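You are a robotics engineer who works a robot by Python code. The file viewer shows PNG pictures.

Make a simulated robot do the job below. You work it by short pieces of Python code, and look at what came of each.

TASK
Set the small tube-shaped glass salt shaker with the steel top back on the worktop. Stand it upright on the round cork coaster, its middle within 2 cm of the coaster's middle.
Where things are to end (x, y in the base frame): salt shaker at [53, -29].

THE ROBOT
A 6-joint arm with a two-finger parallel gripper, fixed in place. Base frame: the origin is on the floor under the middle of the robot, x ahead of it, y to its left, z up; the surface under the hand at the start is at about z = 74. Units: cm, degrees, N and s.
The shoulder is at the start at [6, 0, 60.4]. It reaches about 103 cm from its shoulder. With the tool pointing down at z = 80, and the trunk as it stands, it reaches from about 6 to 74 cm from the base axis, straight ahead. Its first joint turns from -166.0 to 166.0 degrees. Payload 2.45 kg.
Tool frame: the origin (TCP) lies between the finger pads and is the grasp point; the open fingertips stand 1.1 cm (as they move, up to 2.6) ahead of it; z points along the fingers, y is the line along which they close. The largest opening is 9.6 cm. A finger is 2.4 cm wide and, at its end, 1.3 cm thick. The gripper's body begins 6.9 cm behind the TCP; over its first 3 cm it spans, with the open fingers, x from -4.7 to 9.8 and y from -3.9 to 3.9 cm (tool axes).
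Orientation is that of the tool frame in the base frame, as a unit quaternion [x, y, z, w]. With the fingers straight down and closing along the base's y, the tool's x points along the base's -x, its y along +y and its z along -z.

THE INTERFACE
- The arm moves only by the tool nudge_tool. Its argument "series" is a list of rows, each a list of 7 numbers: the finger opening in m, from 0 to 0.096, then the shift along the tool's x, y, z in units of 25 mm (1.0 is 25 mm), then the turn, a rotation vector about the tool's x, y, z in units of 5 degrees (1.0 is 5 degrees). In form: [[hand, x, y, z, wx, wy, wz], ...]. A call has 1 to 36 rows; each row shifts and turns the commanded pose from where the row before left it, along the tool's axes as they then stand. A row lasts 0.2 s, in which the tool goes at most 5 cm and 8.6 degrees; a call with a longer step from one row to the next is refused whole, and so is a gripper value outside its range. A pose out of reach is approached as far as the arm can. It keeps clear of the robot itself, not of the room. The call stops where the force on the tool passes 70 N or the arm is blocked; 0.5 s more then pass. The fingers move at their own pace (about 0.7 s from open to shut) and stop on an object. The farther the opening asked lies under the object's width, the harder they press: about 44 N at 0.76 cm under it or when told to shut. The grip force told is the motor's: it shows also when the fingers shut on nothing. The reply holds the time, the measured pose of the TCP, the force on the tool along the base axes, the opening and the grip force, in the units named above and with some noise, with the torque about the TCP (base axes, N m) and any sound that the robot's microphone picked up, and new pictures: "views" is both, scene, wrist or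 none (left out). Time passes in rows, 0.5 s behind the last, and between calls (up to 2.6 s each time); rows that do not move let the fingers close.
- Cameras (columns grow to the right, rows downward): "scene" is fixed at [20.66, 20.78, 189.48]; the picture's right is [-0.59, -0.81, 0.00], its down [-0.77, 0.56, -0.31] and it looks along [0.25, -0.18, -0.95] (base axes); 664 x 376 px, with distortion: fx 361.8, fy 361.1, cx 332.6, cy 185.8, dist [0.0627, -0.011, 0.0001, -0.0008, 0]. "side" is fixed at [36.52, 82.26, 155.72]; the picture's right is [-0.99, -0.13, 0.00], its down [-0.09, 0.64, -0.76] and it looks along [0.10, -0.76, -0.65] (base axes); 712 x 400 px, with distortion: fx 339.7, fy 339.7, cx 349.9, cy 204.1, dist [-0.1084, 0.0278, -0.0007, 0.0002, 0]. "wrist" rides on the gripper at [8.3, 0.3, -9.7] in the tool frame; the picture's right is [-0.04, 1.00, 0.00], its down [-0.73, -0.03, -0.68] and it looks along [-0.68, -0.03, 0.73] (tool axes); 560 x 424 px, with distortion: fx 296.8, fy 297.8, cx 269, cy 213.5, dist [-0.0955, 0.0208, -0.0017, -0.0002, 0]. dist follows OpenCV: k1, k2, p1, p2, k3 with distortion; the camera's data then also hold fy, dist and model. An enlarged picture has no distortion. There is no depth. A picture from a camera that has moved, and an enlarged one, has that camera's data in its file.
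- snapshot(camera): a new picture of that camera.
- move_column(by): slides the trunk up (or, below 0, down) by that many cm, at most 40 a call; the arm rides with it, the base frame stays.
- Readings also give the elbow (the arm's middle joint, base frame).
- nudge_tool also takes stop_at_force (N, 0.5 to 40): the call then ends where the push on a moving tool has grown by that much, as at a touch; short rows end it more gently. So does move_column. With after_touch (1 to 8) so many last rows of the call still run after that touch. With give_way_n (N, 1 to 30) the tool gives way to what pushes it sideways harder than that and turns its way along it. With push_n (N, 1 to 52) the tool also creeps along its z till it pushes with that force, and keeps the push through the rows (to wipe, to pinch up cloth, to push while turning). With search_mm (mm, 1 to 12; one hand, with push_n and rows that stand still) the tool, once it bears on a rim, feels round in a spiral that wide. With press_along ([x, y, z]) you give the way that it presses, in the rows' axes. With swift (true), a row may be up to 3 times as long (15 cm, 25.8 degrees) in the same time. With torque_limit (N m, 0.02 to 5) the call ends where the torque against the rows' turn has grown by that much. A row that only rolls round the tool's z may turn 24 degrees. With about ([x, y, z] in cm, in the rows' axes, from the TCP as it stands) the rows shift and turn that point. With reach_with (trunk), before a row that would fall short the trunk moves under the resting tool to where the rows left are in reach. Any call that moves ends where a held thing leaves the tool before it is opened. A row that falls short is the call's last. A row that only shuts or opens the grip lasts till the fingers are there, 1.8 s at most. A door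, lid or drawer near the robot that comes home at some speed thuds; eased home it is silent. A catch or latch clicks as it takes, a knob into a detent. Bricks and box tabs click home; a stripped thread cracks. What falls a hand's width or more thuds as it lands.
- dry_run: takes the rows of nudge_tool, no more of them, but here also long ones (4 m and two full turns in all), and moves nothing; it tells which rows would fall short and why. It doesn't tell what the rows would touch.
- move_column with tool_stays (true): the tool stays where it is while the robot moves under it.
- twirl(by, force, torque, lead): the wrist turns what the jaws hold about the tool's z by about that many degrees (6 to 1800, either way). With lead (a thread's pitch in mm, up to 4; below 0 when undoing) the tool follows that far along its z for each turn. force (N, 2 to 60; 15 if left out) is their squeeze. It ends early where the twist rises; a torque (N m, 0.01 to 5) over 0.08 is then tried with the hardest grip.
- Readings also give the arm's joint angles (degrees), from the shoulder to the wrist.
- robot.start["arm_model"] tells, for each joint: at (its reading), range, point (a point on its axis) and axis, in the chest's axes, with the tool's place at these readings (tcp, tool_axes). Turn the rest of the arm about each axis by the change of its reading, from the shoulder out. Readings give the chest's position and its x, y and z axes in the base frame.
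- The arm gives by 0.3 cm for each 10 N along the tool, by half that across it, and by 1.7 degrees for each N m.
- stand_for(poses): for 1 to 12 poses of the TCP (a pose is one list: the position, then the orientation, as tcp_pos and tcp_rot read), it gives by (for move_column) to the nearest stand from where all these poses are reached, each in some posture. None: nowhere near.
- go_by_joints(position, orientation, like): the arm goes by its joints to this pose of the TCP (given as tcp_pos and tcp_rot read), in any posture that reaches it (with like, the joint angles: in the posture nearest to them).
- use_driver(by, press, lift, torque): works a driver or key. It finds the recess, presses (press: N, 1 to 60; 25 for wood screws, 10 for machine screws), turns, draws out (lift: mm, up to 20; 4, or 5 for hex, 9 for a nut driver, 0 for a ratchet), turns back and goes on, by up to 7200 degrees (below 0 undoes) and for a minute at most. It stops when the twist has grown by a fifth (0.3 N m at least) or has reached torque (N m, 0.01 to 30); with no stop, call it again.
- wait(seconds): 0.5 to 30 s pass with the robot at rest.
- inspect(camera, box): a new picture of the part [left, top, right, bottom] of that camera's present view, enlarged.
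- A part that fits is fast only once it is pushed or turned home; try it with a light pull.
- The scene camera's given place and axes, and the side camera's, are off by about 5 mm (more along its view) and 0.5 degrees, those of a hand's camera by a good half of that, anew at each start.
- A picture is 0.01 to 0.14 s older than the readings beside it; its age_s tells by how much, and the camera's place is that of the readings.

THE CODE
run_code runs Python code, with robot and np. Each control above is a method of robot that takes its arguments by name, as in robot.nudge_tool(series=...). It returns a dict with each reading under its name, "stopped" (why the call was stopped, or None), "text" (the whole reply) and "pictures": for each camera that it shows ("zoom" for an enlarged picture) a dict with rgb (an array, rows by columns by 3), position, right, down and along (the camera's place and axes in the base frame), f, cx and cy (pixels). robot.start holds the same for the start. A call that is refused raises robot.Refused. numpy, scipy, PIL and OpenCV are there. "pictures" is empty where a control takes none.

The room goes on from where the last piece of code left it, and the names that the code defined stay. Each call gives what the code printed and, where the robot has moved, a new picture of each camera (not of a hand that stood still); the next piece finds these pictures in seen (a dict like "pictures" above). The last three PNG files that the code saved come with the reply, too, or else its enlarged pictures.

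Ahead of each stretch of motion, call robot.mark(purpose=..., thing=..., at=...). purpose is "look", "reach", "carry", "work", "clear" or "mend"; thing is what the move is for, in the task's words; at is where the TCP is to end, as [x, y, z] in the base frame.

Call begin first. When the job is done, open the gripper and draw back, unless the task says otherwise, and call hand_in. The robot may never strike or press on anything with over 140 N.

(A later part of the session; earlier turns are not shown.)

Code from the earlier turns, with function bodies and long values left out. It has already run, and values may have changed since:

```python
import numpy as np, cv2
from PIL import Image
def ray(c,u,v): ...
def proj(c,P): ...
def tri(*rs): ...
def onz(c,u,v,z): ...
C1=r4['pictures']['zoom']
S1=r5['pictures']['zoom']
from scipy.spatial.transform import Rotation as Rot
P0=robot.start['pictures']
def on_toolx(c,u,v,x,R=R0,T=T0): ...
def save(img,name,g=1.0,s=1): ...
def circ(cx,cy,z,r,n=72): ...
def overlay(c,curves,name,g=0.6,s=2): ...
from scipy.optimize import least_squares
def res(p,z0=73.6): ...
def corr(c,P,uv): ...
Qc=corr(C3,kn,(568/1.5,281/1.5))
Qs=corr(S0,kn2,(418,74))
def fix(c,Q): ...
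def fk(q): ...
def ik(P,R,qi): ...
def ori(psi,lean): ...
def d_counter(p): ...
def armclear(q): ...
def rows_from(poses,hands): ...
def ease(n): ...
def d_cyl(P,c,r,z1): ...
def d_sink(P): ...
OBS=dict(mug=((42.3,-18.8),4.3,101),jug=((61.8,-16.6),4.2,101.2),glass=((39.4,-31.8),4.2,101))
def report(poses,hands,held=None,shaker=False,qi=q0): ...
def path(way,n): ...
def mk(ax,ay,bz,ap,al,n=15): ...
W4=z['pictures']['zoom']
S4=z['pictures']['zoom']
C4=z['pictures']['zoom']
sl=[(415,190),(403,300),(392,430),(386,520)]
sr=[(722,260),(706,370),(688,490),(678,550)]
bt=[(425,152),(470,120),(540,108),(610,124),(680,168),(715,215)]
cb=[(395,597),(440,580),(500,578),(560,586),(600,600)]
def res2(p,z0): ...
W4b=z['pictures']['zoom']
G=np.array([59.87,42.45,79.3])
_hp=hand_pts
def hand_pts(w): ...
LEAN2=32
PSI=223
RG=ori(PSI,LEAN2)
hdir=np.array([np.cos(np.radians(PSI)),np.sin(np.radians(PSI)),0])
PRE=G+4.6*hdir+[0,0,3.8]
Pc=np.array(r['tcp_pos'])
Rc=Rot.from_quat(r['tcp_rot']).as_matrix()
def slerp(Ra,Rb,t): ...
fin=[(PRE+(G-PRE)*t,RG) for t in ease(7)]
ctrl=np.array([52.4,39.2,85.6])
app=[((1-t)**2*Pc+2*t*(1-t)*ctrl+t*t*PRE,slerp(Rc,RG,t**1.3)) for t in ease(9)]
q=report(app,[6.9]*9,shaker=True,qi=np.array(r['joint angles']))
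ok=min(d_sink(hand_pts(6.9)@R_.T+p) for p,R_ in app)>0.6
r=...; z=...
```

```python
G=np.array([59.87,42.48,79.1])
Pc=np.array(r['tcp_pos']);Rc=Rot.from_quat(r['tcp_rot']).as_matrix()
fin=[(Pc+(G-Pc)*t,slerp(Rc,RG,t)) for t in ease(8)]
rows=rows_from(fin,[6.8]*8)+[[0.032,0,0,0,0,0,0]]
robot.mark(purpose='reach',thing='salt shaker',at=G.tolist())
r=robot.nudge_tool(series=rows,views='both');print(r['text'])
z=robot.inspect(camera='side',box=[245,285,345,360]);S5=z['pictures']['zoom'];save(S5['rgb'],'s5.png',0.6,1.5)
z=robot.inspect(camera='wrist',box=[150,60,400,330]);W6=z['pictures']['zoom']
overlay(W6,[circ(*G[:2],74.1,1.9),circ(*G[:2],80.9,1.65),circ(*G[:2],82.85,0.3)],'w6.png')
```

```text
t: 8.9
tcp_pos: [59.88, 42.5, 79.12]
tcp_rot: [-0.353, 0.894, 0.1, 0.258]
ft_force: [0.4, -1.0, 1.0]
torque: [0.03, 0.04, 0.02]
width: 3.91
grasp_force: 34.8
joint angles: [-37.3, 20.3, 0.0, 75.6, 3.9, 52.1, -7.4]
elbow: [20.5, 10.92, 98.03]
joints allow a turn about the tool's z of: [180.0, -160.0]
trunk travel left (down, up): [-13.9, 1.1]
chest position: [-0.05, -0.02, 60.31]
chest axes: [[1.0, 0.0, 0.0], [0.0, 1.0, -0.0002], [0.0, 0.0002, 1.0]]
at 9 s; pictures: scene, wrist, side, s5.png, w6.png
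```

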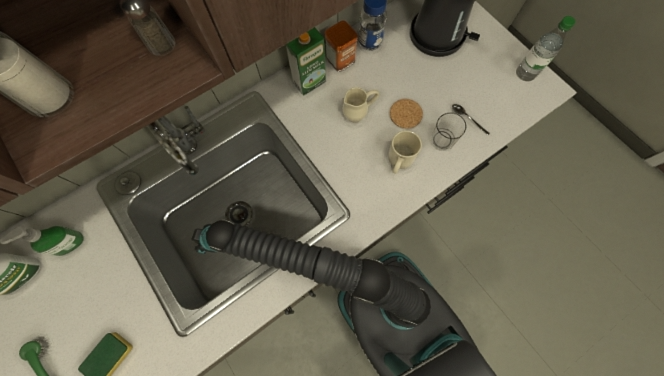

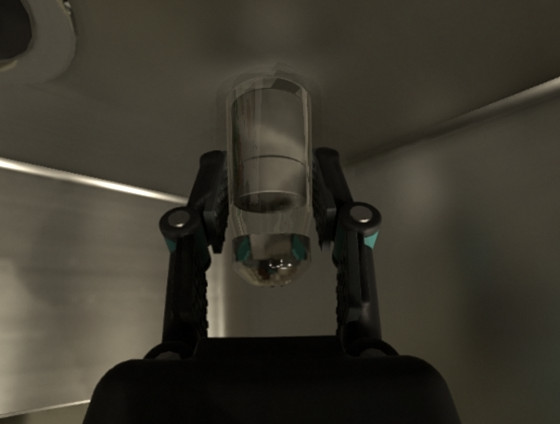

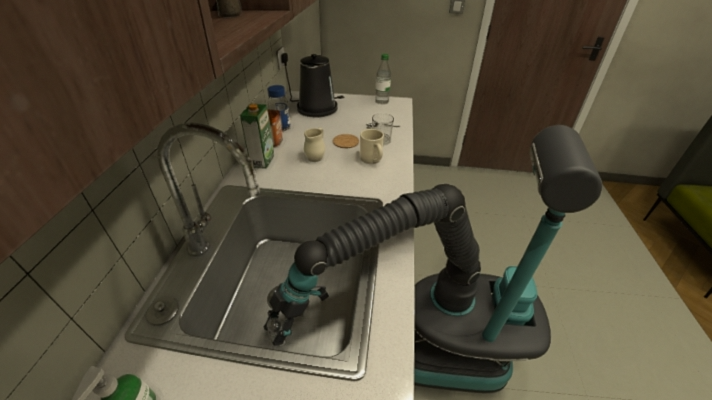

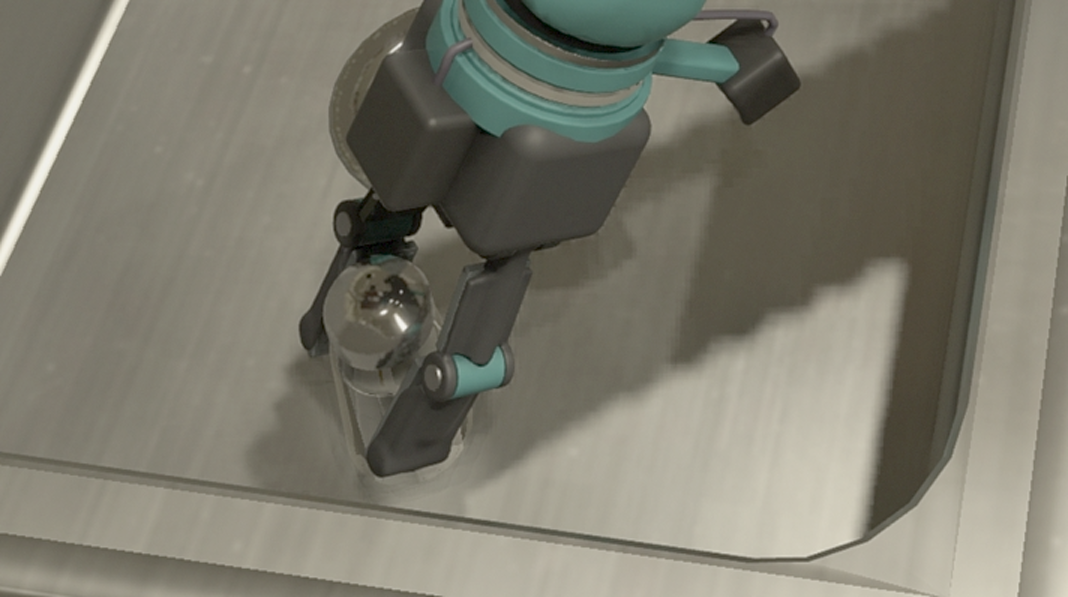

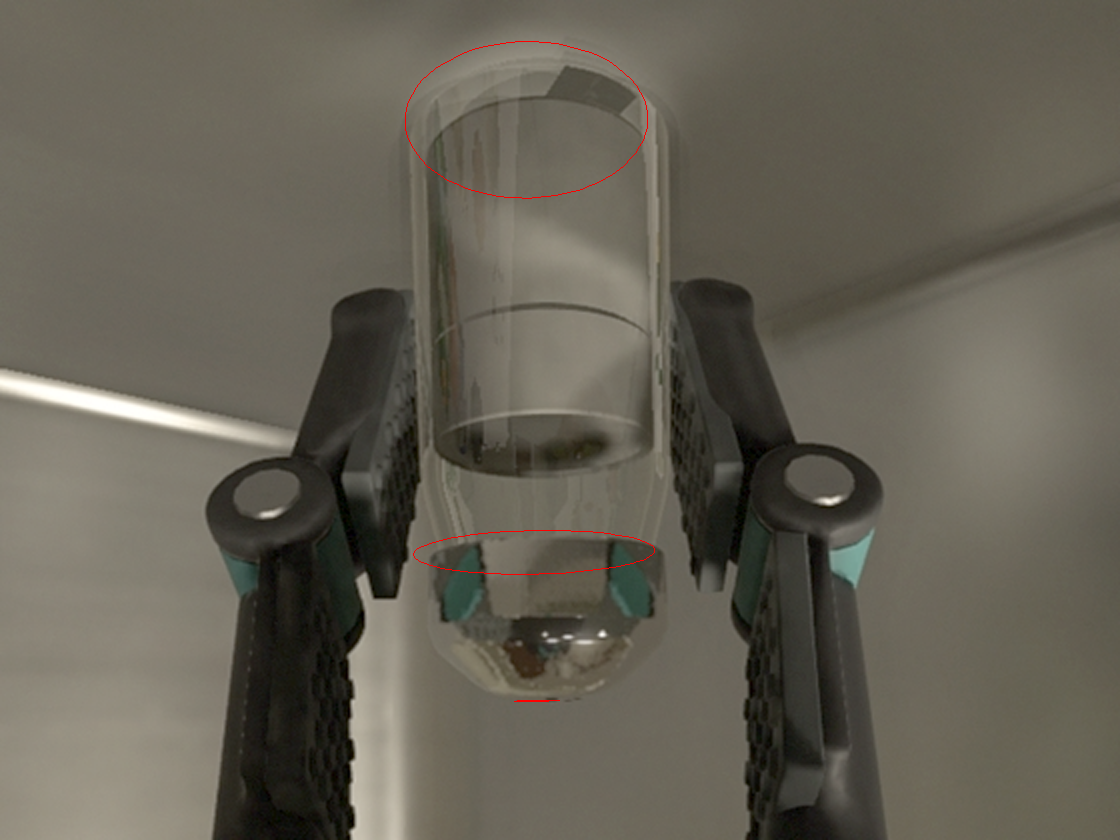

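```python
z=robot.inspect(camera='scene',box=[320,60,500,190]);C5=z['pictures']['zoom']
z=robot.inspect(camera='side',box=[280,90,420,180]);S6=z['pictures']['zoom']
def cork(c):
    im=cv2.GaussianBlur(c['rgb'],(0,0),1.5).astype(float)
    m=((im[...,0]-im[...,2])/(im.sum(2)+1)>0.17)&(im[...,1]>0.55*im[...,0])&(im[...,0]>1.2*im[...,1])
    n,l,st,ce=cv2.connectedComponentsWithStats(m.astype(np.uint8));i=1+np.argmax(st[1:,4]);return ce[i],st[i]
for cc in (C1,C5,S1,S6):print(cork(cc))
for zz in (91,91.5,92):print(zz,onz(fix(C5,Qc),*cork(C5)[0],zz).round(2),onz(fix(S6,Qs),*cork(S6)[0],zz).round(2))
LEAN=32;OBS['tap']=((63.4,29.7),1.5,0)
way=np.array([[*G,223],[59.4,42.0,83.5,223],[55,36,92.5,216],[50.5,24,101,195],[49.5,8,105.5,160],[51.2,-8,106.5,126],[52.2,-18,105.4,109],[52.7,-26.3,102.3,100],[52.8,-28.9,99.8,98]])
del OBS['tap']
car=path(way,33)
q2=report(car,[3.9]*33,held=5.0,qi=np.array(r['joint angles']))
print('tap',min(np.linalg.norm((hand_pts(3.9)@R_.T+p)-[63.4,29.7,111.4],axis=1).min() for p,R_ in car))
q3=report([car[-1],(np.array([52.8,-29,96.3]),ori(98,LEAN))],[6.8],held=5.0,qi=q2)
car[0]=(np.array(r['tcp_pos']),Rot.from_quat(r['tcp_rot']).as_matrix())
rows=rows_from(car,[3.2]*33);rr=np.array(rows);print(np.linalg.norm(rr[:,1:4],axis=1).max()*2.5,np.linalg.norm(rr[:,4:],axis=1).max()*5)
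print(robot.dry_run(series=rows)['text'])
```

```text
(array([321.96162492, 154.12764933]), array([ 275,  113,   95,   84, 6228], dtype=int32))
(array([321.96757624, 154.1258427 ]), array([ 275,  113,   95,   84, 6230], dtype=int32))
(array([337.8021743 , 228.11406166]), array([ 281,  198,  115,   62, 5611], dtype=int32))
(array([337.82037103, 228.11951481]), array([ 281,  198,  115,   62, 5606], dtype=int32))
91 [ 52.65 -29.23  91.  ] [ 52.86 -30.26  91.  ]
91.5 [ 52.48 -28.98  91.5 ] [ 52.73 -29.39  91.5 ]
92 [ 52.32 -28.73  92.  ] [ 52.61 -28.52  92.  ]
[59.8 42.5 79.9] q[-37.  21.  74.   4.  53.  -7.] e0.0 arm(8.5, 8.8) sink3.0  | held sink0.8 
[59.7 42.3 81.5] q[-37.  20.  72.   4.  56.  -7.] e0.0 arm(8.7, 9.9) sink4.6  | held sink2.4 
[59.4 42.  83.5] q[-37.  20.  70.   4.  59.  -7.] e0.0 arm(8.9, 11.2) sink4.6  | held sink4.4 
[58.7 41.2 85.9] q[-37.  19.  68.   3.  61.  -6.] e0.0 arm(9.5, 12.1) sink3.9  | held sink6.8 
[57.4 39.6 88.4] q[-37.  16.  68.   2.  64.  -4.] e0.0 arm(10.7, 13.4) sink2.3  | held sink9.3 
[55.9 37.5 90.9] q[-37.  13.  68.   1.  67.  -1.] e0.0 arm(12.3, 14.8) sink2.5  | held sink11.8 
[54.7 35.3 93.2] q[-36.  11.  68.  -1.  69.   1.] e0.0 arm(13.5, 16.0) sink4.1  | held sink10.8 
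[53.5 33.1 95.3] q[-36.   8.  68.  -2.  72.   4.] e0.0 arm(14.7, 17.3) sink5.9  | held sink9.6 
[52.4 30.6 97.2] q[-35.   6.  68.  -4.  75.   8.] e0.0 arm(15.8, 18.5) sink7.9  | held sink8.6 
[51.4 28.  98.9] q[-34.   4.  67.  -6.  77.  11.] e0.0 arm(16.7, 19.6) sink9.6  | held sink8.1 
[ 50.7  25.4 100.4] q[-33.   2.  67.  -8.  80.  15.] e0.0 arm(17.4, 20.4) sink10.3  | held sink8.1 
[ 50.4  22.9 101.5] q[-32.   1.  66. -10.  82.  18.] e0.0 arm(17.9, 21.1) sink11.0  | held sink8.5 
[ 50.1  20.3 102.4] q[-30.   0.  66. -12.  84.  21.] e0.0 arm(18.3, 21.6) sink11.7  | held sink9.0 
[ 49.9  17.7 103.3] q[-28.  -0.  65. -14.  86.  24.] e0.0 arm(18.6, 22.0) sink11.6  | held sink9.5 
[ 49.7  15.2 104.1] q[-27.  -1.  64. -16.  89.  27.] e0.0 arm(18.8, 22.4) sink11.1  | held sink9.7 
[ 49.6  12.5 104.8] q[-24.  -1.  63. -17.  91.  30.] e0.0 arm(18.9, 22.6) sink11.1  | held sink9.2 
[ 49.5   9.9 105.3] q[-22.  -1.  62. -19.  93.  33.] e0.0 arm(18.9, 22.7) sink11.5  | held sink9.3 
[ 49.5   7.3 105.6] q[-20.  -1.  62. -20.  94.  35.] e0.0 arm(18.8, 22.8) sink11.8  | held sink9.6 
[ 49.6   4.7 105.8] q[-17.  -1.  61. -22.  95.  37.] e0.0 arm(18.5, 22.6) sink12.1  | held sink9.8 
[ 49.9   2.  106.1] q[-14.   0.  59. -23.  97.  39.] e0.0 arm(18.0, 22.4) sink12.3  | held sink10.1 
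[ 50.2  -0.6 106.3] q[-11.   1.  58. -24.  98.  41.] e0.0 arm(17.3, 22.0) sink12.5  | held sink10.3 
[ 50.6  -3.3 106.4] q[ -8.   3.  56. -25. 100.  43.] e0.0 arm(16.4, 21.6) sink12.6  | held sink10.4 
[ 51.   -6.  106.5] q[ -5.   4.  53. -26. 101.  45.] e0.0 arm(15.5, 21.2) sink12.7  | held sink10.5 
[ 51.3  -8.8 106.5] q[ -1.   6.  51. -27. 102.  46.] e0.0 arm(14.4, 20.7) sink12.7 mug6.6 jug7.0 | held sink10.5 mug7.3 jug7.0
[ 51.6 -11.7 106.3] q[  2.   8.  49. -28. 103.  48.] e0.0 arm(13.2, 20.2) sink12.5 mug4.9 jug5.1 | held sink10.3 mug5.5 jug5.2
[ 51.9 -14.6 105.9] q[  5.  10.  47. -28. 104.  49.] e0.0 arm(12.1, 19.7) sink12.2 mug3.7 jug3.7 | held sink9.9 mug4.3 jug4.0
[ 52.2 -17.6 105.5] q[  9.  12.  45. -29. 104.  50.] e0.0 arm(10.9, 19.2) sink11.7 mug3.1 jug2.8 | held sink9.5 mug3.8 jug3.6
[ 52.4 -20.6 104.8] q[ 12.  14.  44. -29. 104.  50.] e0.0 arm(10.0, 18.7) sink11.0 mug3.4 jug3.0 | held sink8.8 mug4.0 jug4.1
[ 52.6 -23.4 103.8] q[ 15.  15.  44. -29. 103.  51.] e0.0 arm(9.3, 18.2) sink10.0 mug4.1 jug4.0 glass7.7 | held sink7.8 mug5.1 jug5.4
[ 52.7 -25.7 102.6] q[ 18.  16.  45. -28. 101.  52.] e0.0 arm(9.0, 17.7) sink8.9 mug4.9 jug5.1 glass6.8 | held sink6.6 mug6.3 jug6.8
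[ 52.7 -27.3 101.5] q[ 19.  16.  47. -28.  99.  53.] e0.0 arm(9.1, 17.4) sink7.7 mug3.8 jug4.9 glass6.2 | held sink5.5 mug7.3 jug8.0 glass8.0
[ 52.8 -28.4 100.4] q[ 20.  16.  49. -28.  97.  53.] e0.0 arm(9.4, 17.1) sink6.6 mug3.1 jug4.4 glass6.0 | held sink4.4 glass7.7
[ 52.8 -28.9  99.8] q[ 21.  15.  51. -28.  96.  54.] e0.0 arm(9.5, 17.0) sink6.0 mug2.9 jug4.3 glass5.9 | held sink3.8 glass7.6
tap 10.09749222779666
[ 52.8 -29.   96.3] q[ 21.  12.  61. -28.  90.  57.] e0.0 arm(11.3, 16.5) sink2.9 mug2.3 jug3.3 glass4.3 | held sink0.3 glass7.6
3.6173031644375393 5.924906931276102
every row is in reach
at 9 s; pictures: scene, wrist, side, 035_zoom.png, 036_zoom.png
```

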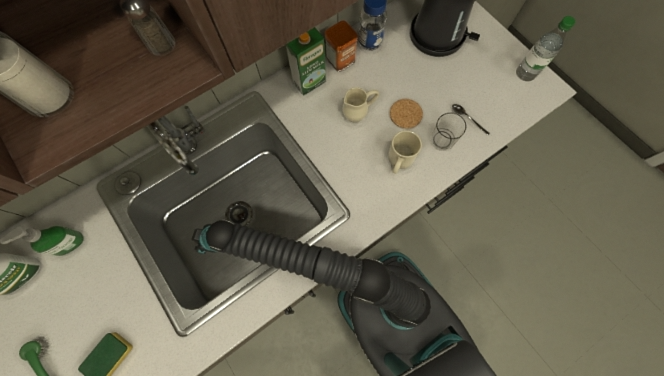

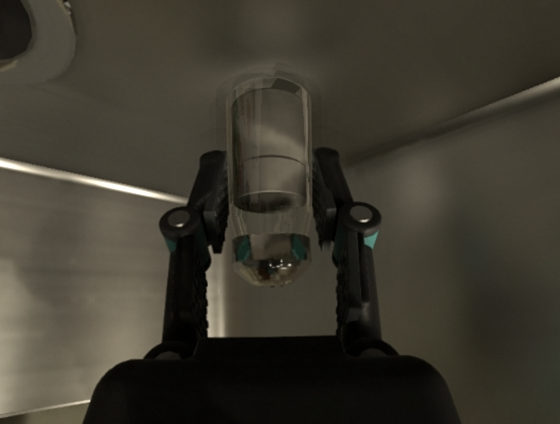

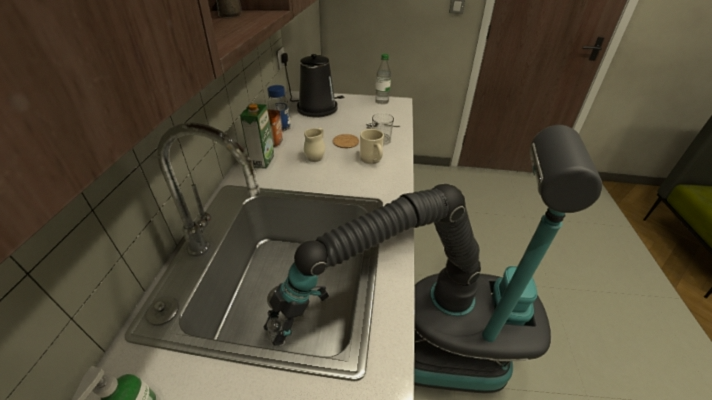

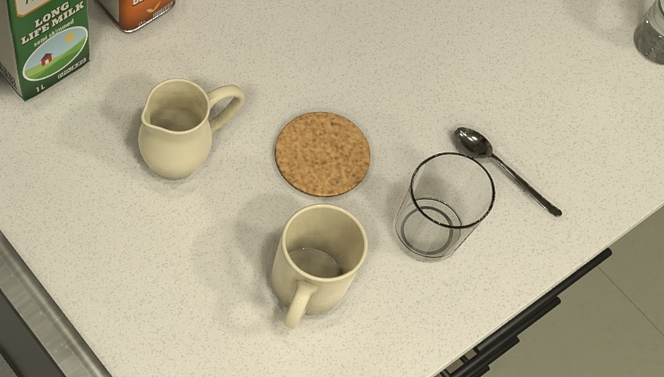

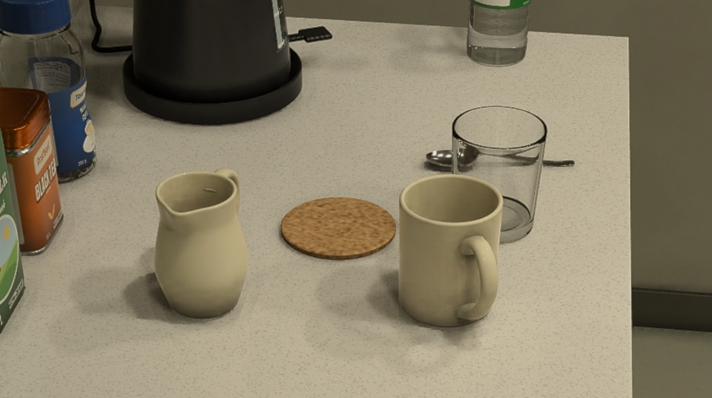

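```python
way[-1]=[52.7,-28.9,100.0,96];way[-2,3]=99
car=path(way,34);car[0]=(np.array(r['tcp_pos']),Rot.from_quat(r['tcp_rot']).as_matrix())
robot.mark(purpose='carry',thing='salt shaker',at=[52.7,-29.0,96.5])
r=robot.nudge_tool(series=rows_from(car,[3.2]*34),views='both');print(r['text'])
z=robot.inspect(camera='wrist',box=[120,0,420,300]);W7=z['pictures']['zoom']
overlay(W7,[circ(52.6,-29,91.6,4.0)],'w7.png',g=0.8)
z=robot.inspect(camera='side',box=[280,70,420,180]);S7=z['pictures']['zoom'];save(S7['rgb'],'s7.png',0.8,1.5)
z=robot.inspect(camera='scene',box=[320,60,500,190]);C7=z['pictures']['zoom'];save(C7['rgb'],'c7.png',0.8,1.5)
```

```text
t: 16.2
tcp_pos: [52.68, -29.09, 99.73]
tcp_rot: [0.645, 0.714, -0.183, 0.202]
ft_force: [0.4, -0.5, -0.8]
torque: [0.03, 0.0, -0.01]
width: 3.91
grasp_force: 34.1
joint angles: [20.9, 15.9, 0.0, 50.1, -28.2, 97.5, 55.4]
elbow: [20.17, -5.6, 99.05]
joints allow a turn about the tool's z of: [110.0, -220.0]
trunk travel left (down, up): [-13.9, 1.1]
chest position: [-0.04, -0.03, 60.31]
chest axes: [[1.0, 0.0, -0.0002], [0.0, 1.0, 0.0001], [0.0002, -0.0001, 1.0]]
at 16 s; pictures: scene, wrist, side, w7.png, s7.png, c7.png
```

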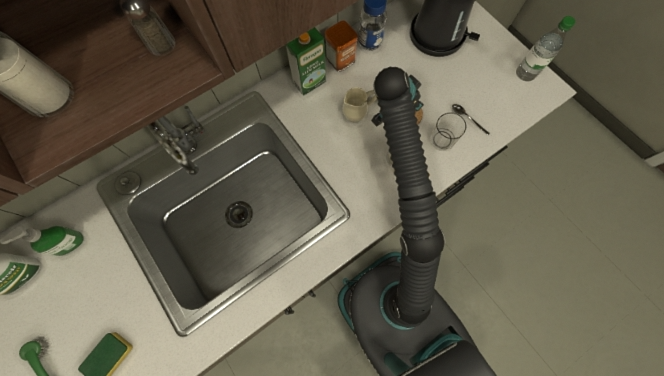

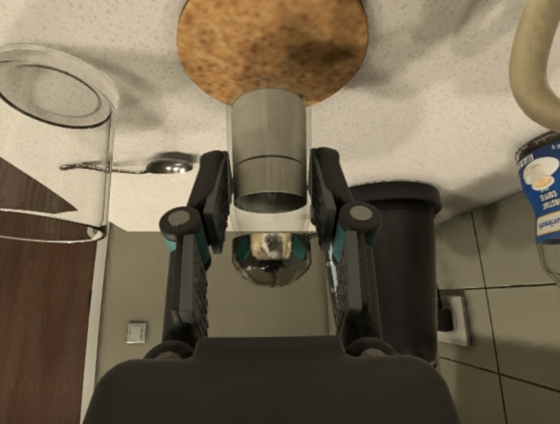

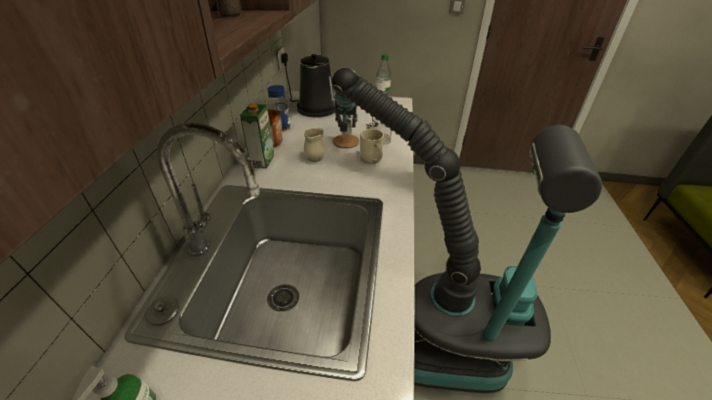

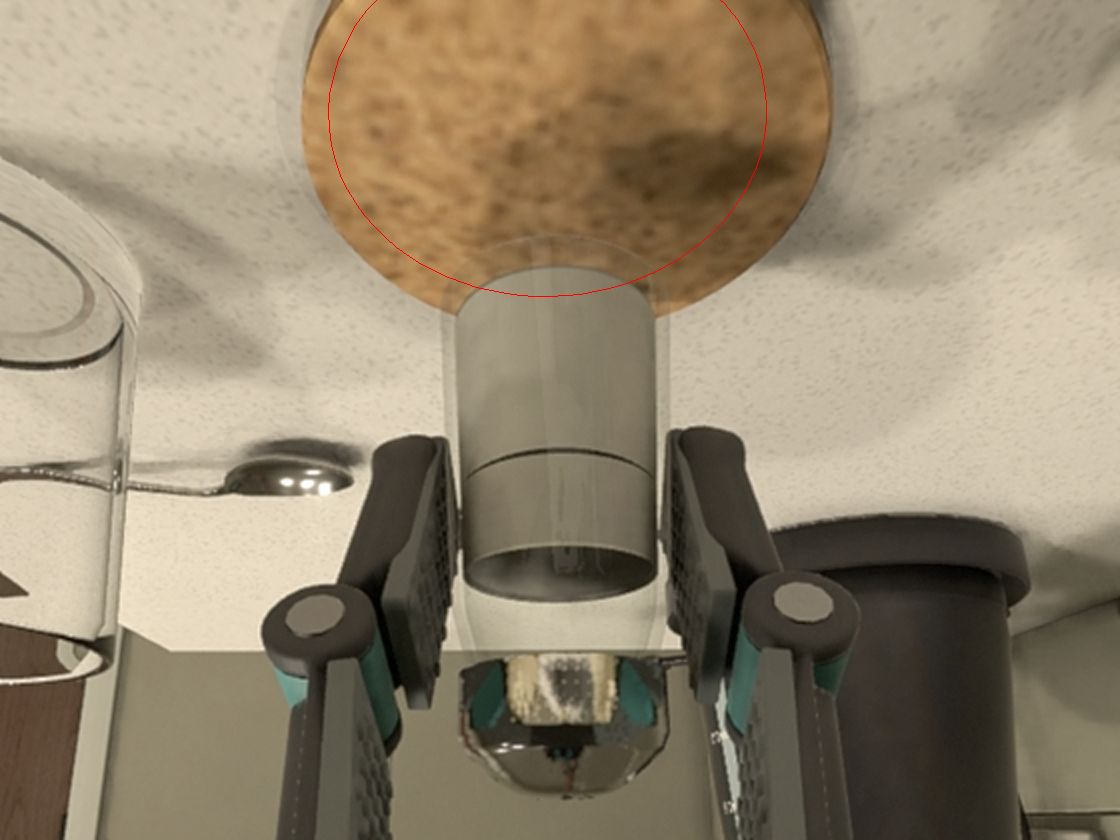

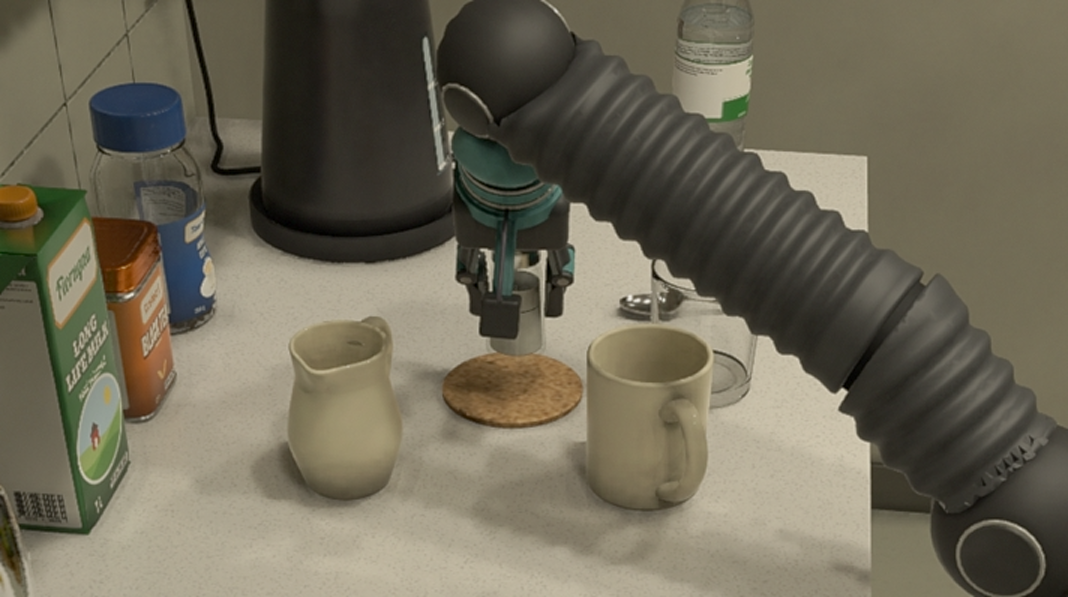

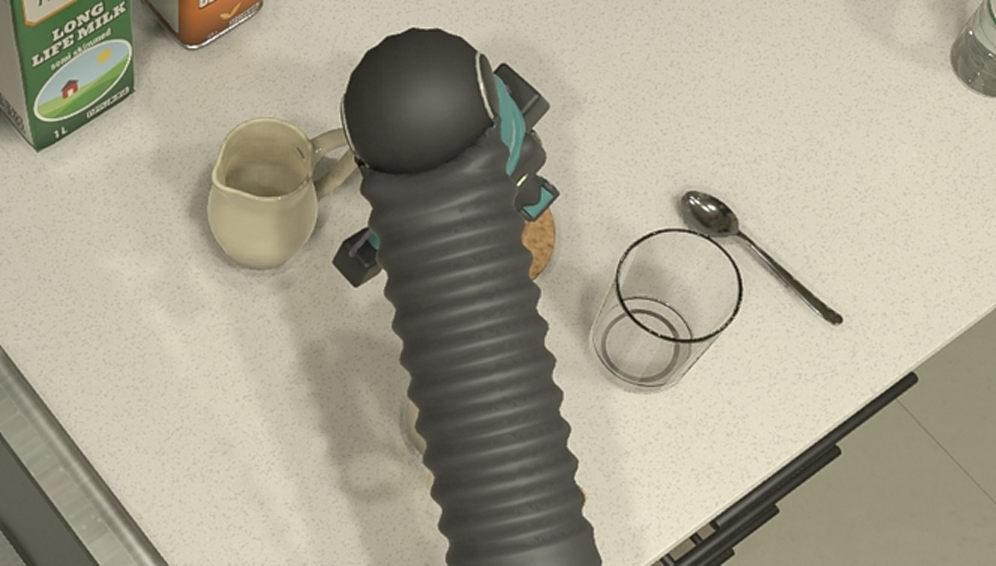

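```python
rim=[(340,3),(312,55),(303,120),(318,195),(365,262),(430,305),(690,308),(760,265),(812,195),(830,110),(822,50),(800,3)]
def fitc(pts):
    A=np.c_[2*pts[:,:2],np.ones(len(pts))];s=np.linalg.lstsq(A,(pts[:,:2]**2).sum(1),rcond=None)[0]
    rad=np.sqrt(s[2]+s[0]**2+s[1]**2);return s[:2].round(2),rad.round(2),np.abs(np.linalg.norm(pts[:,:2]-s[:2],axis=1)-rad).max().round(2)
for zz in (90.5,91,91.5,92):print(zz,fitc(np.array([onz(W7,u/2,v/2,zz) for u,v in rim])))
cc=fix(C5,Qc);print('scene radius',np.linalg.norm(onz(cc,275,154,91.5)-onz(cc,370,154,91.5))/2)
Rc=Rot.from_quat(r['tcp_rot']).as_matrix();Pc=np.array(r['tcp_pos'])
Rg=Rot.from_quat([-0.353,0.894,0.1,0.258]).as_matrix();up_t=Rg.T@[0,0,1]
print('shaker axis now',Rc@up_t)
```

```text
90.5 (array([ 53.13, -30.72]), np.float64(5.42), np.float64(0.08))
91 (array([ 53.07, -30.19]), np.float64(5.21), np.float64(0.08))
91.5 (array([ 53.02, -29.67]), np.float64(5.01), np.float64(0.07))
92 (array([ 52.97, -29.14]), np.float64(4.8), np.float64(0.07))
scene radius 4.952457482682713
shaker axis now [-0.0017297  -0.0087253   0.99996044]
at 16 s; pictures: none, as the robot has not moved
```

```python
ax=Rc@up_t;RP=Rot.from_rotvec(np.cross(ax,[0,0,1])).as_matrix()@Rc
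zs=[99.4,98.9,98.4,97.9,97.5,97.2,96.95,96.75,96.55,96.35,96.15,95.95,95.75,95.55,95.35]
dn=[(Pc,Rc)]
for i,zz in enumerate(zs):
    t=min(1,(i+1)/5);dn.append((np.r_[Pc[:2]+t*(np.array([52.85,-29.25])-Pc[:2]),zz],slerp(Rc,RP,t)))
robot.mark(purpose='carry',thing='salt shaker',at=[52.85,-29.25,96.5])
r=robot.nudge_tool(series=rows_from(dn,[3.2]*len(zs)),stop_at_force=3,views='both');print(r['text'])
z=robot.inspect(camera='side',box=[310,105,390,165]);S8=z['pictures']['zoom'];save(S8['rgb'],'s8.png',0.8,1.5)
```

```text
t: 18.6
tcp_pos: [52.72, -29.12, 96.86]
tcp_rot: [0.644, 0.713, -0.187, 0.204]
ft_force: [0.5, 0.0, -0.1]
torque: [-0.02, -0.04, 0.03]
width: 3.91
grasp_force: 34.5
joint angles: [21.0, 13.5, 0.0, 58.6, -28.5, 92.1, 58.1]
elbow: [18.67, -4.79, 100.02]
joints allow a turn about the tool's z of: [110.0, -230.0]
trunk travel left (down, up): [-13.9, 1.1]
chest position: [-0.05, -0.03, 60.31]
chest axes: [[1.0, 0.0, 0.0], [0.0, 1.0, 0.0], [0.0, 0.0, 1.0]]
stopped in row 10: the force on the tool changed by as much as was asked; the commanded pose now lies on the row's line, as far along as the tool got
at 19 s; pictures: scene, wrist, side, s8.png
```

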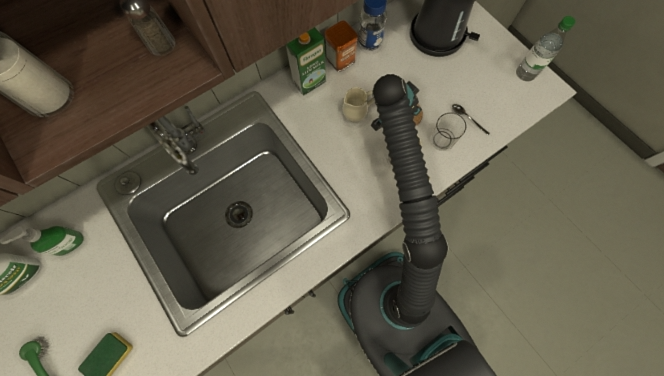

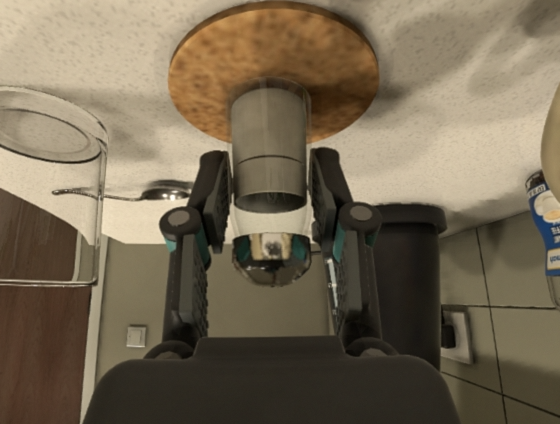

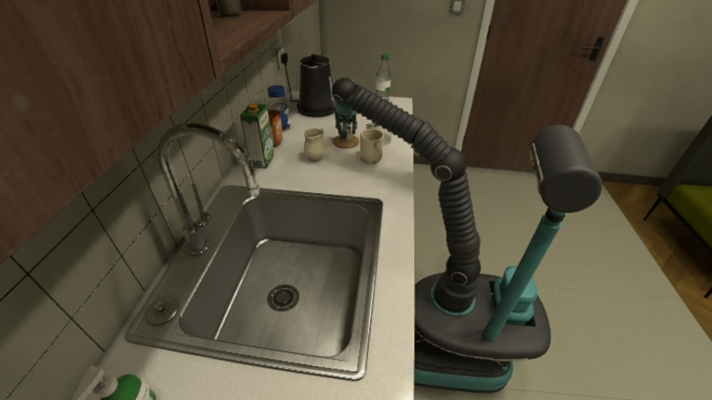

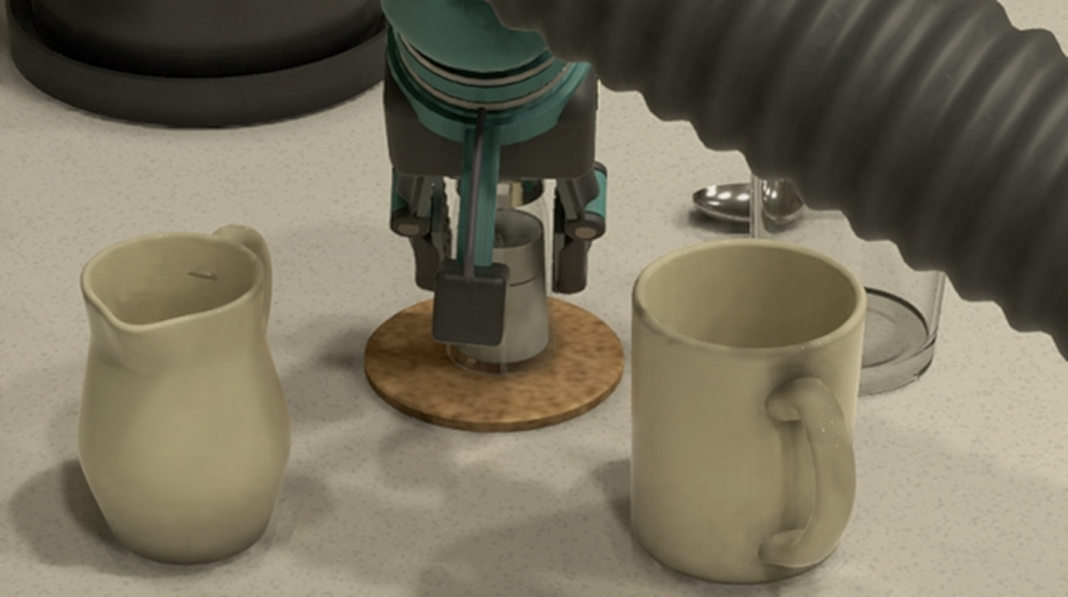

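```python
z=robot.inspect(camera='wrist',box=[140,0,410,200]);W8=z['pictures']['zoom']
Pc=np.array(r['tcp_pos']);Rc=Rot.from_quat(r['tcp_rot']).as_matrix()
cen=fitc(np.array([onz(W7,u/2,v/2,91.8) for u,v in rim]));print(cen)
overlay(W8,[circ(*cen[0],91.8,cen[1]),circ(*Pc[:2],91.8,1.95)],'w8.png',g=0.8)
G=np.r_[Pc[:2],0]
way=np.array([[*Pc,96],[52.4,-26.0,101.5,97],[52.0,-21.5,105.5,103],[51.0,-16,108,113]])
out=path(way,12);out[0]=(Pc,Rc)
q=report(out,[6.8]*12,qi=np.array(r['joint angles']))
print([round(d_cyl(hand_pts(6.8)@R_.T+p,G,1.95,100.6),1) for p,R_ in out])
```

```text
(array([ 52.99, -29.35]), np.float64(4.88), np.float64(0.07))
[ 52.7 -28.6  97.7] q[ 20.  14.  57. -28.  94.  58.] e0.0 arm(10.5, 16.7) sink4.4 mug2.3 jug3.4 glass4.3
[ 52.6 -27.8  99.2] q[ 19.  14.  53. -29.  96.  57.] e0.0 arm(10.1, 17.0) sink5.8 mug2.6 jug3.4 glass4.5
[ 52.5 -26.7 100.6] q[ 18.  15.  50. -29.  99.  56.] e0.0 arm(9.7, 17.3) sink7.2 mug3.5 jug4.1 glass4.7
[ 52.4 -25.6 101.9] q[ 17.  15.  47. -30. 102.  55.] e0.0 arm(9.3, 17.6) sink8.6 mug3.6 jug4.0 glass5.0
[ 52.3 -24.4 103.2] q[ 16.  16.  44. -30. 104.  54.] e0.0 arm(9.0, 17.9) sink9.8 mug3.2 jug3.7 glass5.6
[ 52.2 -23.1 104.3] q[ 15.  16.  42. -30. 105.  53.] e0.0 arm(8.8, 18.2) sink10.9 mug3.2 jug3.4 glass6.5
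[ 52.  -21.8 105.3] q[ 13.  16.  40. -30. 107.  51.] e0.0 arm(8.8, 18.4) sink11.9 mug2.9 jug3.0 glass7.5
[ 51.9 -20.5 106.1] q[ 12.  16.  39. -30. 107.  50.] e0.0 arm(8.9, 18.7) sink12.7 mug3.1 jug3.1
[ 51.7 -19.2 106.8] q[ 11.  15.  38. -30. 108.  49.] e0.0 arm(9.2, 19.0) sink13.4 mug3.5 jug3.6
[ 51.4 -17.9 107.4] q[  9.  14.  38. -29. 108.  47.] e0.0 arm(9.6, 19.3) sink14.0 mug4.0 jug4.2
[ 51.2 -16.7 107.8] q[  8.  13.  39. -29. 108.  46.] e0.0 arm(10.2, 19.6) sink14.4 mug4.4 jug4.8
[ 51. -16. 108.] q[  7.  13.  40. -29. 108.  46.] e0.0 arm(10.6, 19.8) sink14.6 mug4.6 jug5.2
[np.float64(1.4), np.float64(1.4), np.float64(1.4), np.float64(1.4), np.float64(1.7), np.float64(2.6), np.float64(3.9), np.float64(5.2), np.float64(6.5), np.float64(7.8), np.float64(9.0), np.float64(10.1), np.float64(10.8)]
at 19 s; pictures: w8.png
```

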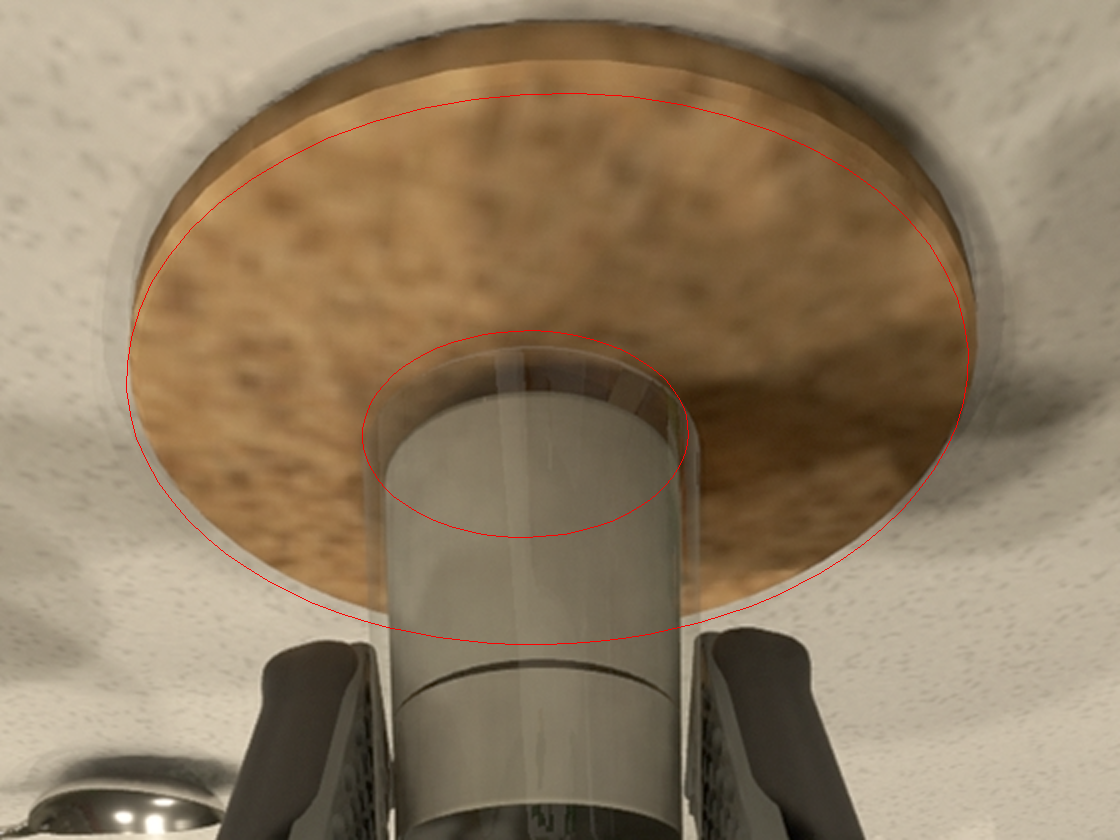

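```python
rim8=[(133,340),(165,255),(240,165),(340,100),(450,68),(560,59),(700,75),(820,125),(920,215),(970,330),(945,450),(870,530),(760,590),(320,598),(230,545),(160,460)]
for zz in (91,91.5,91.8,92.1):print(zz,fitc(np.array([onz(W8,u/2,v/2,zz) for u,v in rim8])))
base8=[(365,440),(400,385),(460,355),(530,346),(600,358),(660,388),(697,440)]
for zz in (91.5,91.8,92.1):print('base',zz,fitc(np.array([onz(W8,u/2,v/2,zz) for u,v in base8])))
sr=[(365,355),(385,322),(420,302),(590,310),(618,335),(624,358),(600,392),(550,413),(495,420),(430,410),(385,388)]
for zz in (91.5,91.8):
    print('side',zz,fitc(np.array([onz(fix(S8,Qs),u/1.5,v/1.5,zz) for u,v in sr])))
    print('side base',[onz(fix(S8,Qs),u/1.5,v/1.5,zz).round(2) for u,v in [(448,350),(500,374),(552,350)]])
print(W7['position'],W8['position'],W7['along'],W8['along'],W7['age_s'],W8['age_s'])
w=robot.wait(seconds=0.6);print(w['text'])
```

```text
91 (array([ 53.1 , -30.15]), np.float64(5.26), np.float64(0.12))
91.5 (array([ 53.04, -29.46]), np.float64(4.98), np.float64(0.11))
91.8 (array([ 53.  , -29.05]), np.float64(4.82), np.float64(0.11))
92.1 (array([ 52.96, -28.64]), np.float64(4.65), np.float64(0.1))
base 91.5 (array([ 52.81, -29.87]), np.float64(2.11), np.float64(0.03))
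base 91.8 (array([ 52.78, -29.45]), np.float64(2.04), np.float64(0.03))
base 92.1 (array([ 52.75, -29.02]), np.float64(1.97), np.float64(0.03))
side 91.5 (array([ 52.73, -29.99]), np.float64(4.97), np.float64(0.05))
side base [array([ 54.56, -29.94,  91.5 ]), array([ 52.32, -28.4 ,  91.5 ]), array([ 50.59, -30.49,  91.5 ])]
side 91.8 (array([ 52.65, -29.46]), np.float64(4.94), np.float64(0.05))
side base [array([ 54.48, -29.41,  91.8 ]), array([ 52.25, -27.89,  91.8 ]), array([ 50.53, -29.96,  91.8 ])]
[ 51.72 -16.93 103.64] [ 51.89 -17.06 100.57] [ 0.0684 -0.9612 -0.2672] [ 0.0672 -0.963  -0.2611] 0.097 0.084
t: 19.2
tcp_pos: [52.72, -29.12, 96.86]
tcp_rot: [0.644, 0.713, -0.187, 0.204]
ft_force: [0.2, -0.3, -0.1]
mean force: [-0.4, 0.14, 0.73]
torque: [-0.01, -0.05, -0.04]
width: 3.91
grasp_force: 34.1
joint angles: [21.0, 13.5, 0.0, 58.6, -28.5, 92.1, 58.1]
elbow: [18.67, -4.79, 100.02]
trunk travel left (down, up): [-13.9, 1.1]
chest position: [-0.05, -0.03, 60.31]
chest axes: [[1.0, 0.0, 0.0], [0.0, 1.0, 0.0], [0.0, 0.0, 1.0]]
at 19 s; pictures: scene, wrist, side
```

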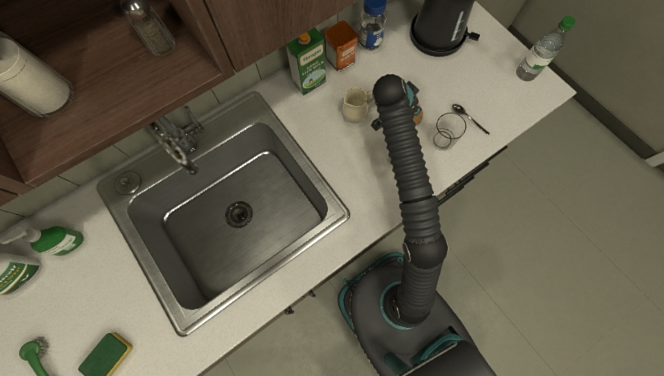

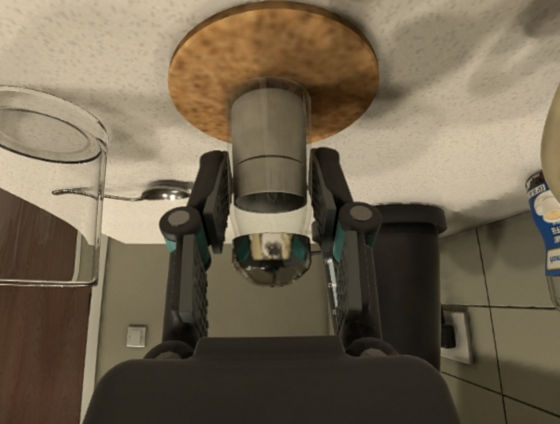

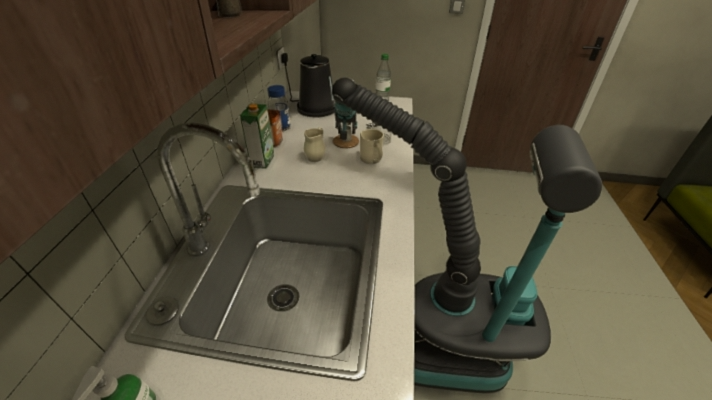

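```python
robot.mark(purpose='clear',thing='salt shaker',at=[51.0,-16,108])
r=robot.nudge_tool(series=[[0.068,0,0,0,0,0,0]]+rows_from(out,[6.8]*12),views='both');print(r['text'])
z=robot.inspect(camera='side',box=[300,105,400,170]);S9=z['pictures']['zoom'];save(S9['rgb'],'s9.png',0.8,1.5)
z=robot.inspect(camera='scene',box=[350,70,470,180]);C9=z['pictures']['zoom'];save(C9['rgb'],'c9.png',0.8,1.5)
z=robot.inspect(camera='wrist',box=[150,0,470,200]);W9=z['pictures']['zoom'];save(W9['rgb'],'w9.png',0.8,1.5)
```

```text
t: 22.9
tcp_pos: [50.78, -16.11, 108.04]
tcp_rot: [0.529, 0.801, -0.153, 0.234]
ft_force: [0.0, -0.1, -0.3]
torque: [0.02, 0.02, 0.01]
width: 6.78
grasp_force: 0.1
joint angles: [7.3, 11.3, 0.0, 41.9, -28.8, 106.6, 46.1]
elbow: [18.06, -1.19, 100.05]
joints allow a turn about the tool's z of: [120.0, -210.0]
trunk travel left (down, up): [-13.9, 1.1]
chest position: [-0.04, -0.03, 60.31]
chest axes: [[1.0, 0.0, -0.0002], [0.0, 1.0, 0.0], [0.0002, 0.0, 1.0]]
at 23 s; pictures: scene, wrist, side, s9.png, c9.png, w9.png
```

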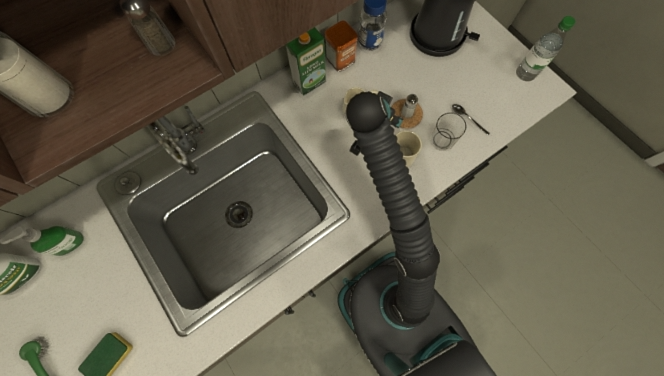

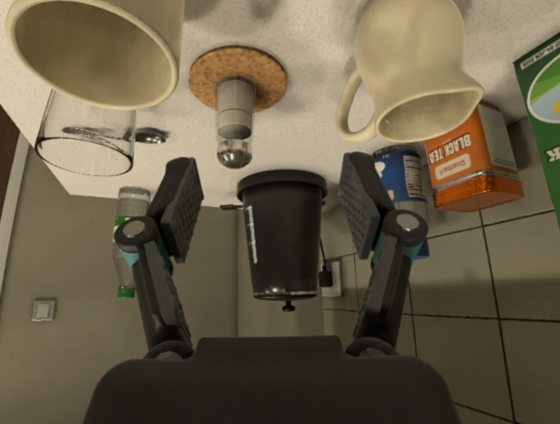

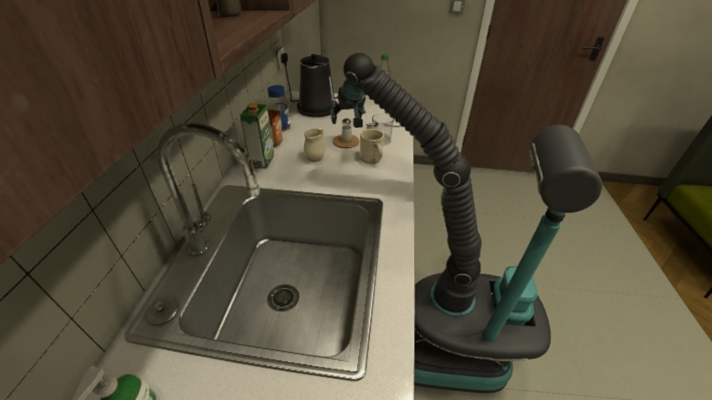

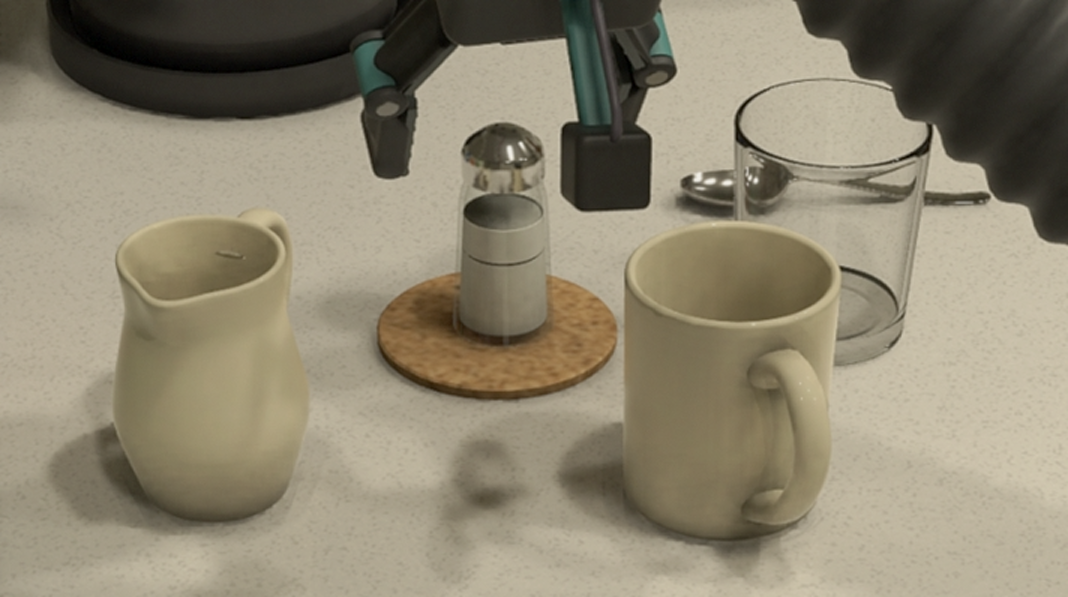

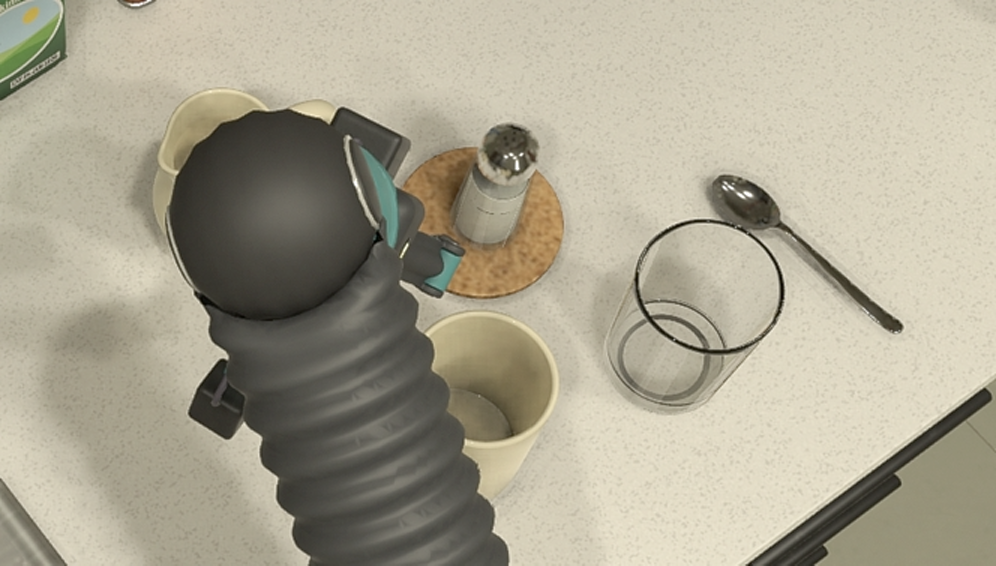

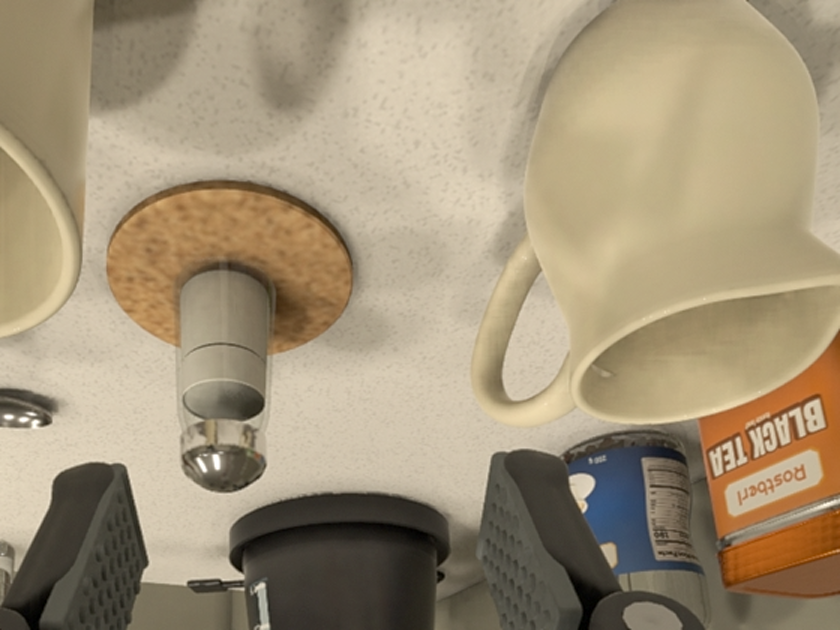

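```python
top,e=tri(ray(fix(C9,Qc),512/1.5,141/1.5),ray(fix(S9,Qs),503/1.5,131/1.5),ray(W9,223/1.5,489/1.5));print('top',top.round(2),e)
cen,e=tri(ray(fix(C9,Qc),480/1.5,222/1.5),ray(fix(S9,Qs),497/1.5,330/1.5));print('coaster',cen.round(2),e)
print('offset',np.linalg.norm(top[:2]-cen[:2]).round(2))
for k in('scene','side'):
    d=np.abs(cv2.GaussianBlur(seen[k]['rgb'],(0,0),1).astype(int)-cv2.GaussianBlur(P0[k]['rgb'],(0,0),1)).max(2)
    Image.fromarray(np.clip(d*4,0,255).astype(np.uint8)).save('d_'+k+'.png')
```

```text
top [ 52.38 -28.91 100.81] [0.18, 0.05, 0.22]
coaster [ 52.48 -28.94  91.87] [0.16, 0.16]
offset 0.1
at 23 s; pictures: d_scene.png, d_side.png
```

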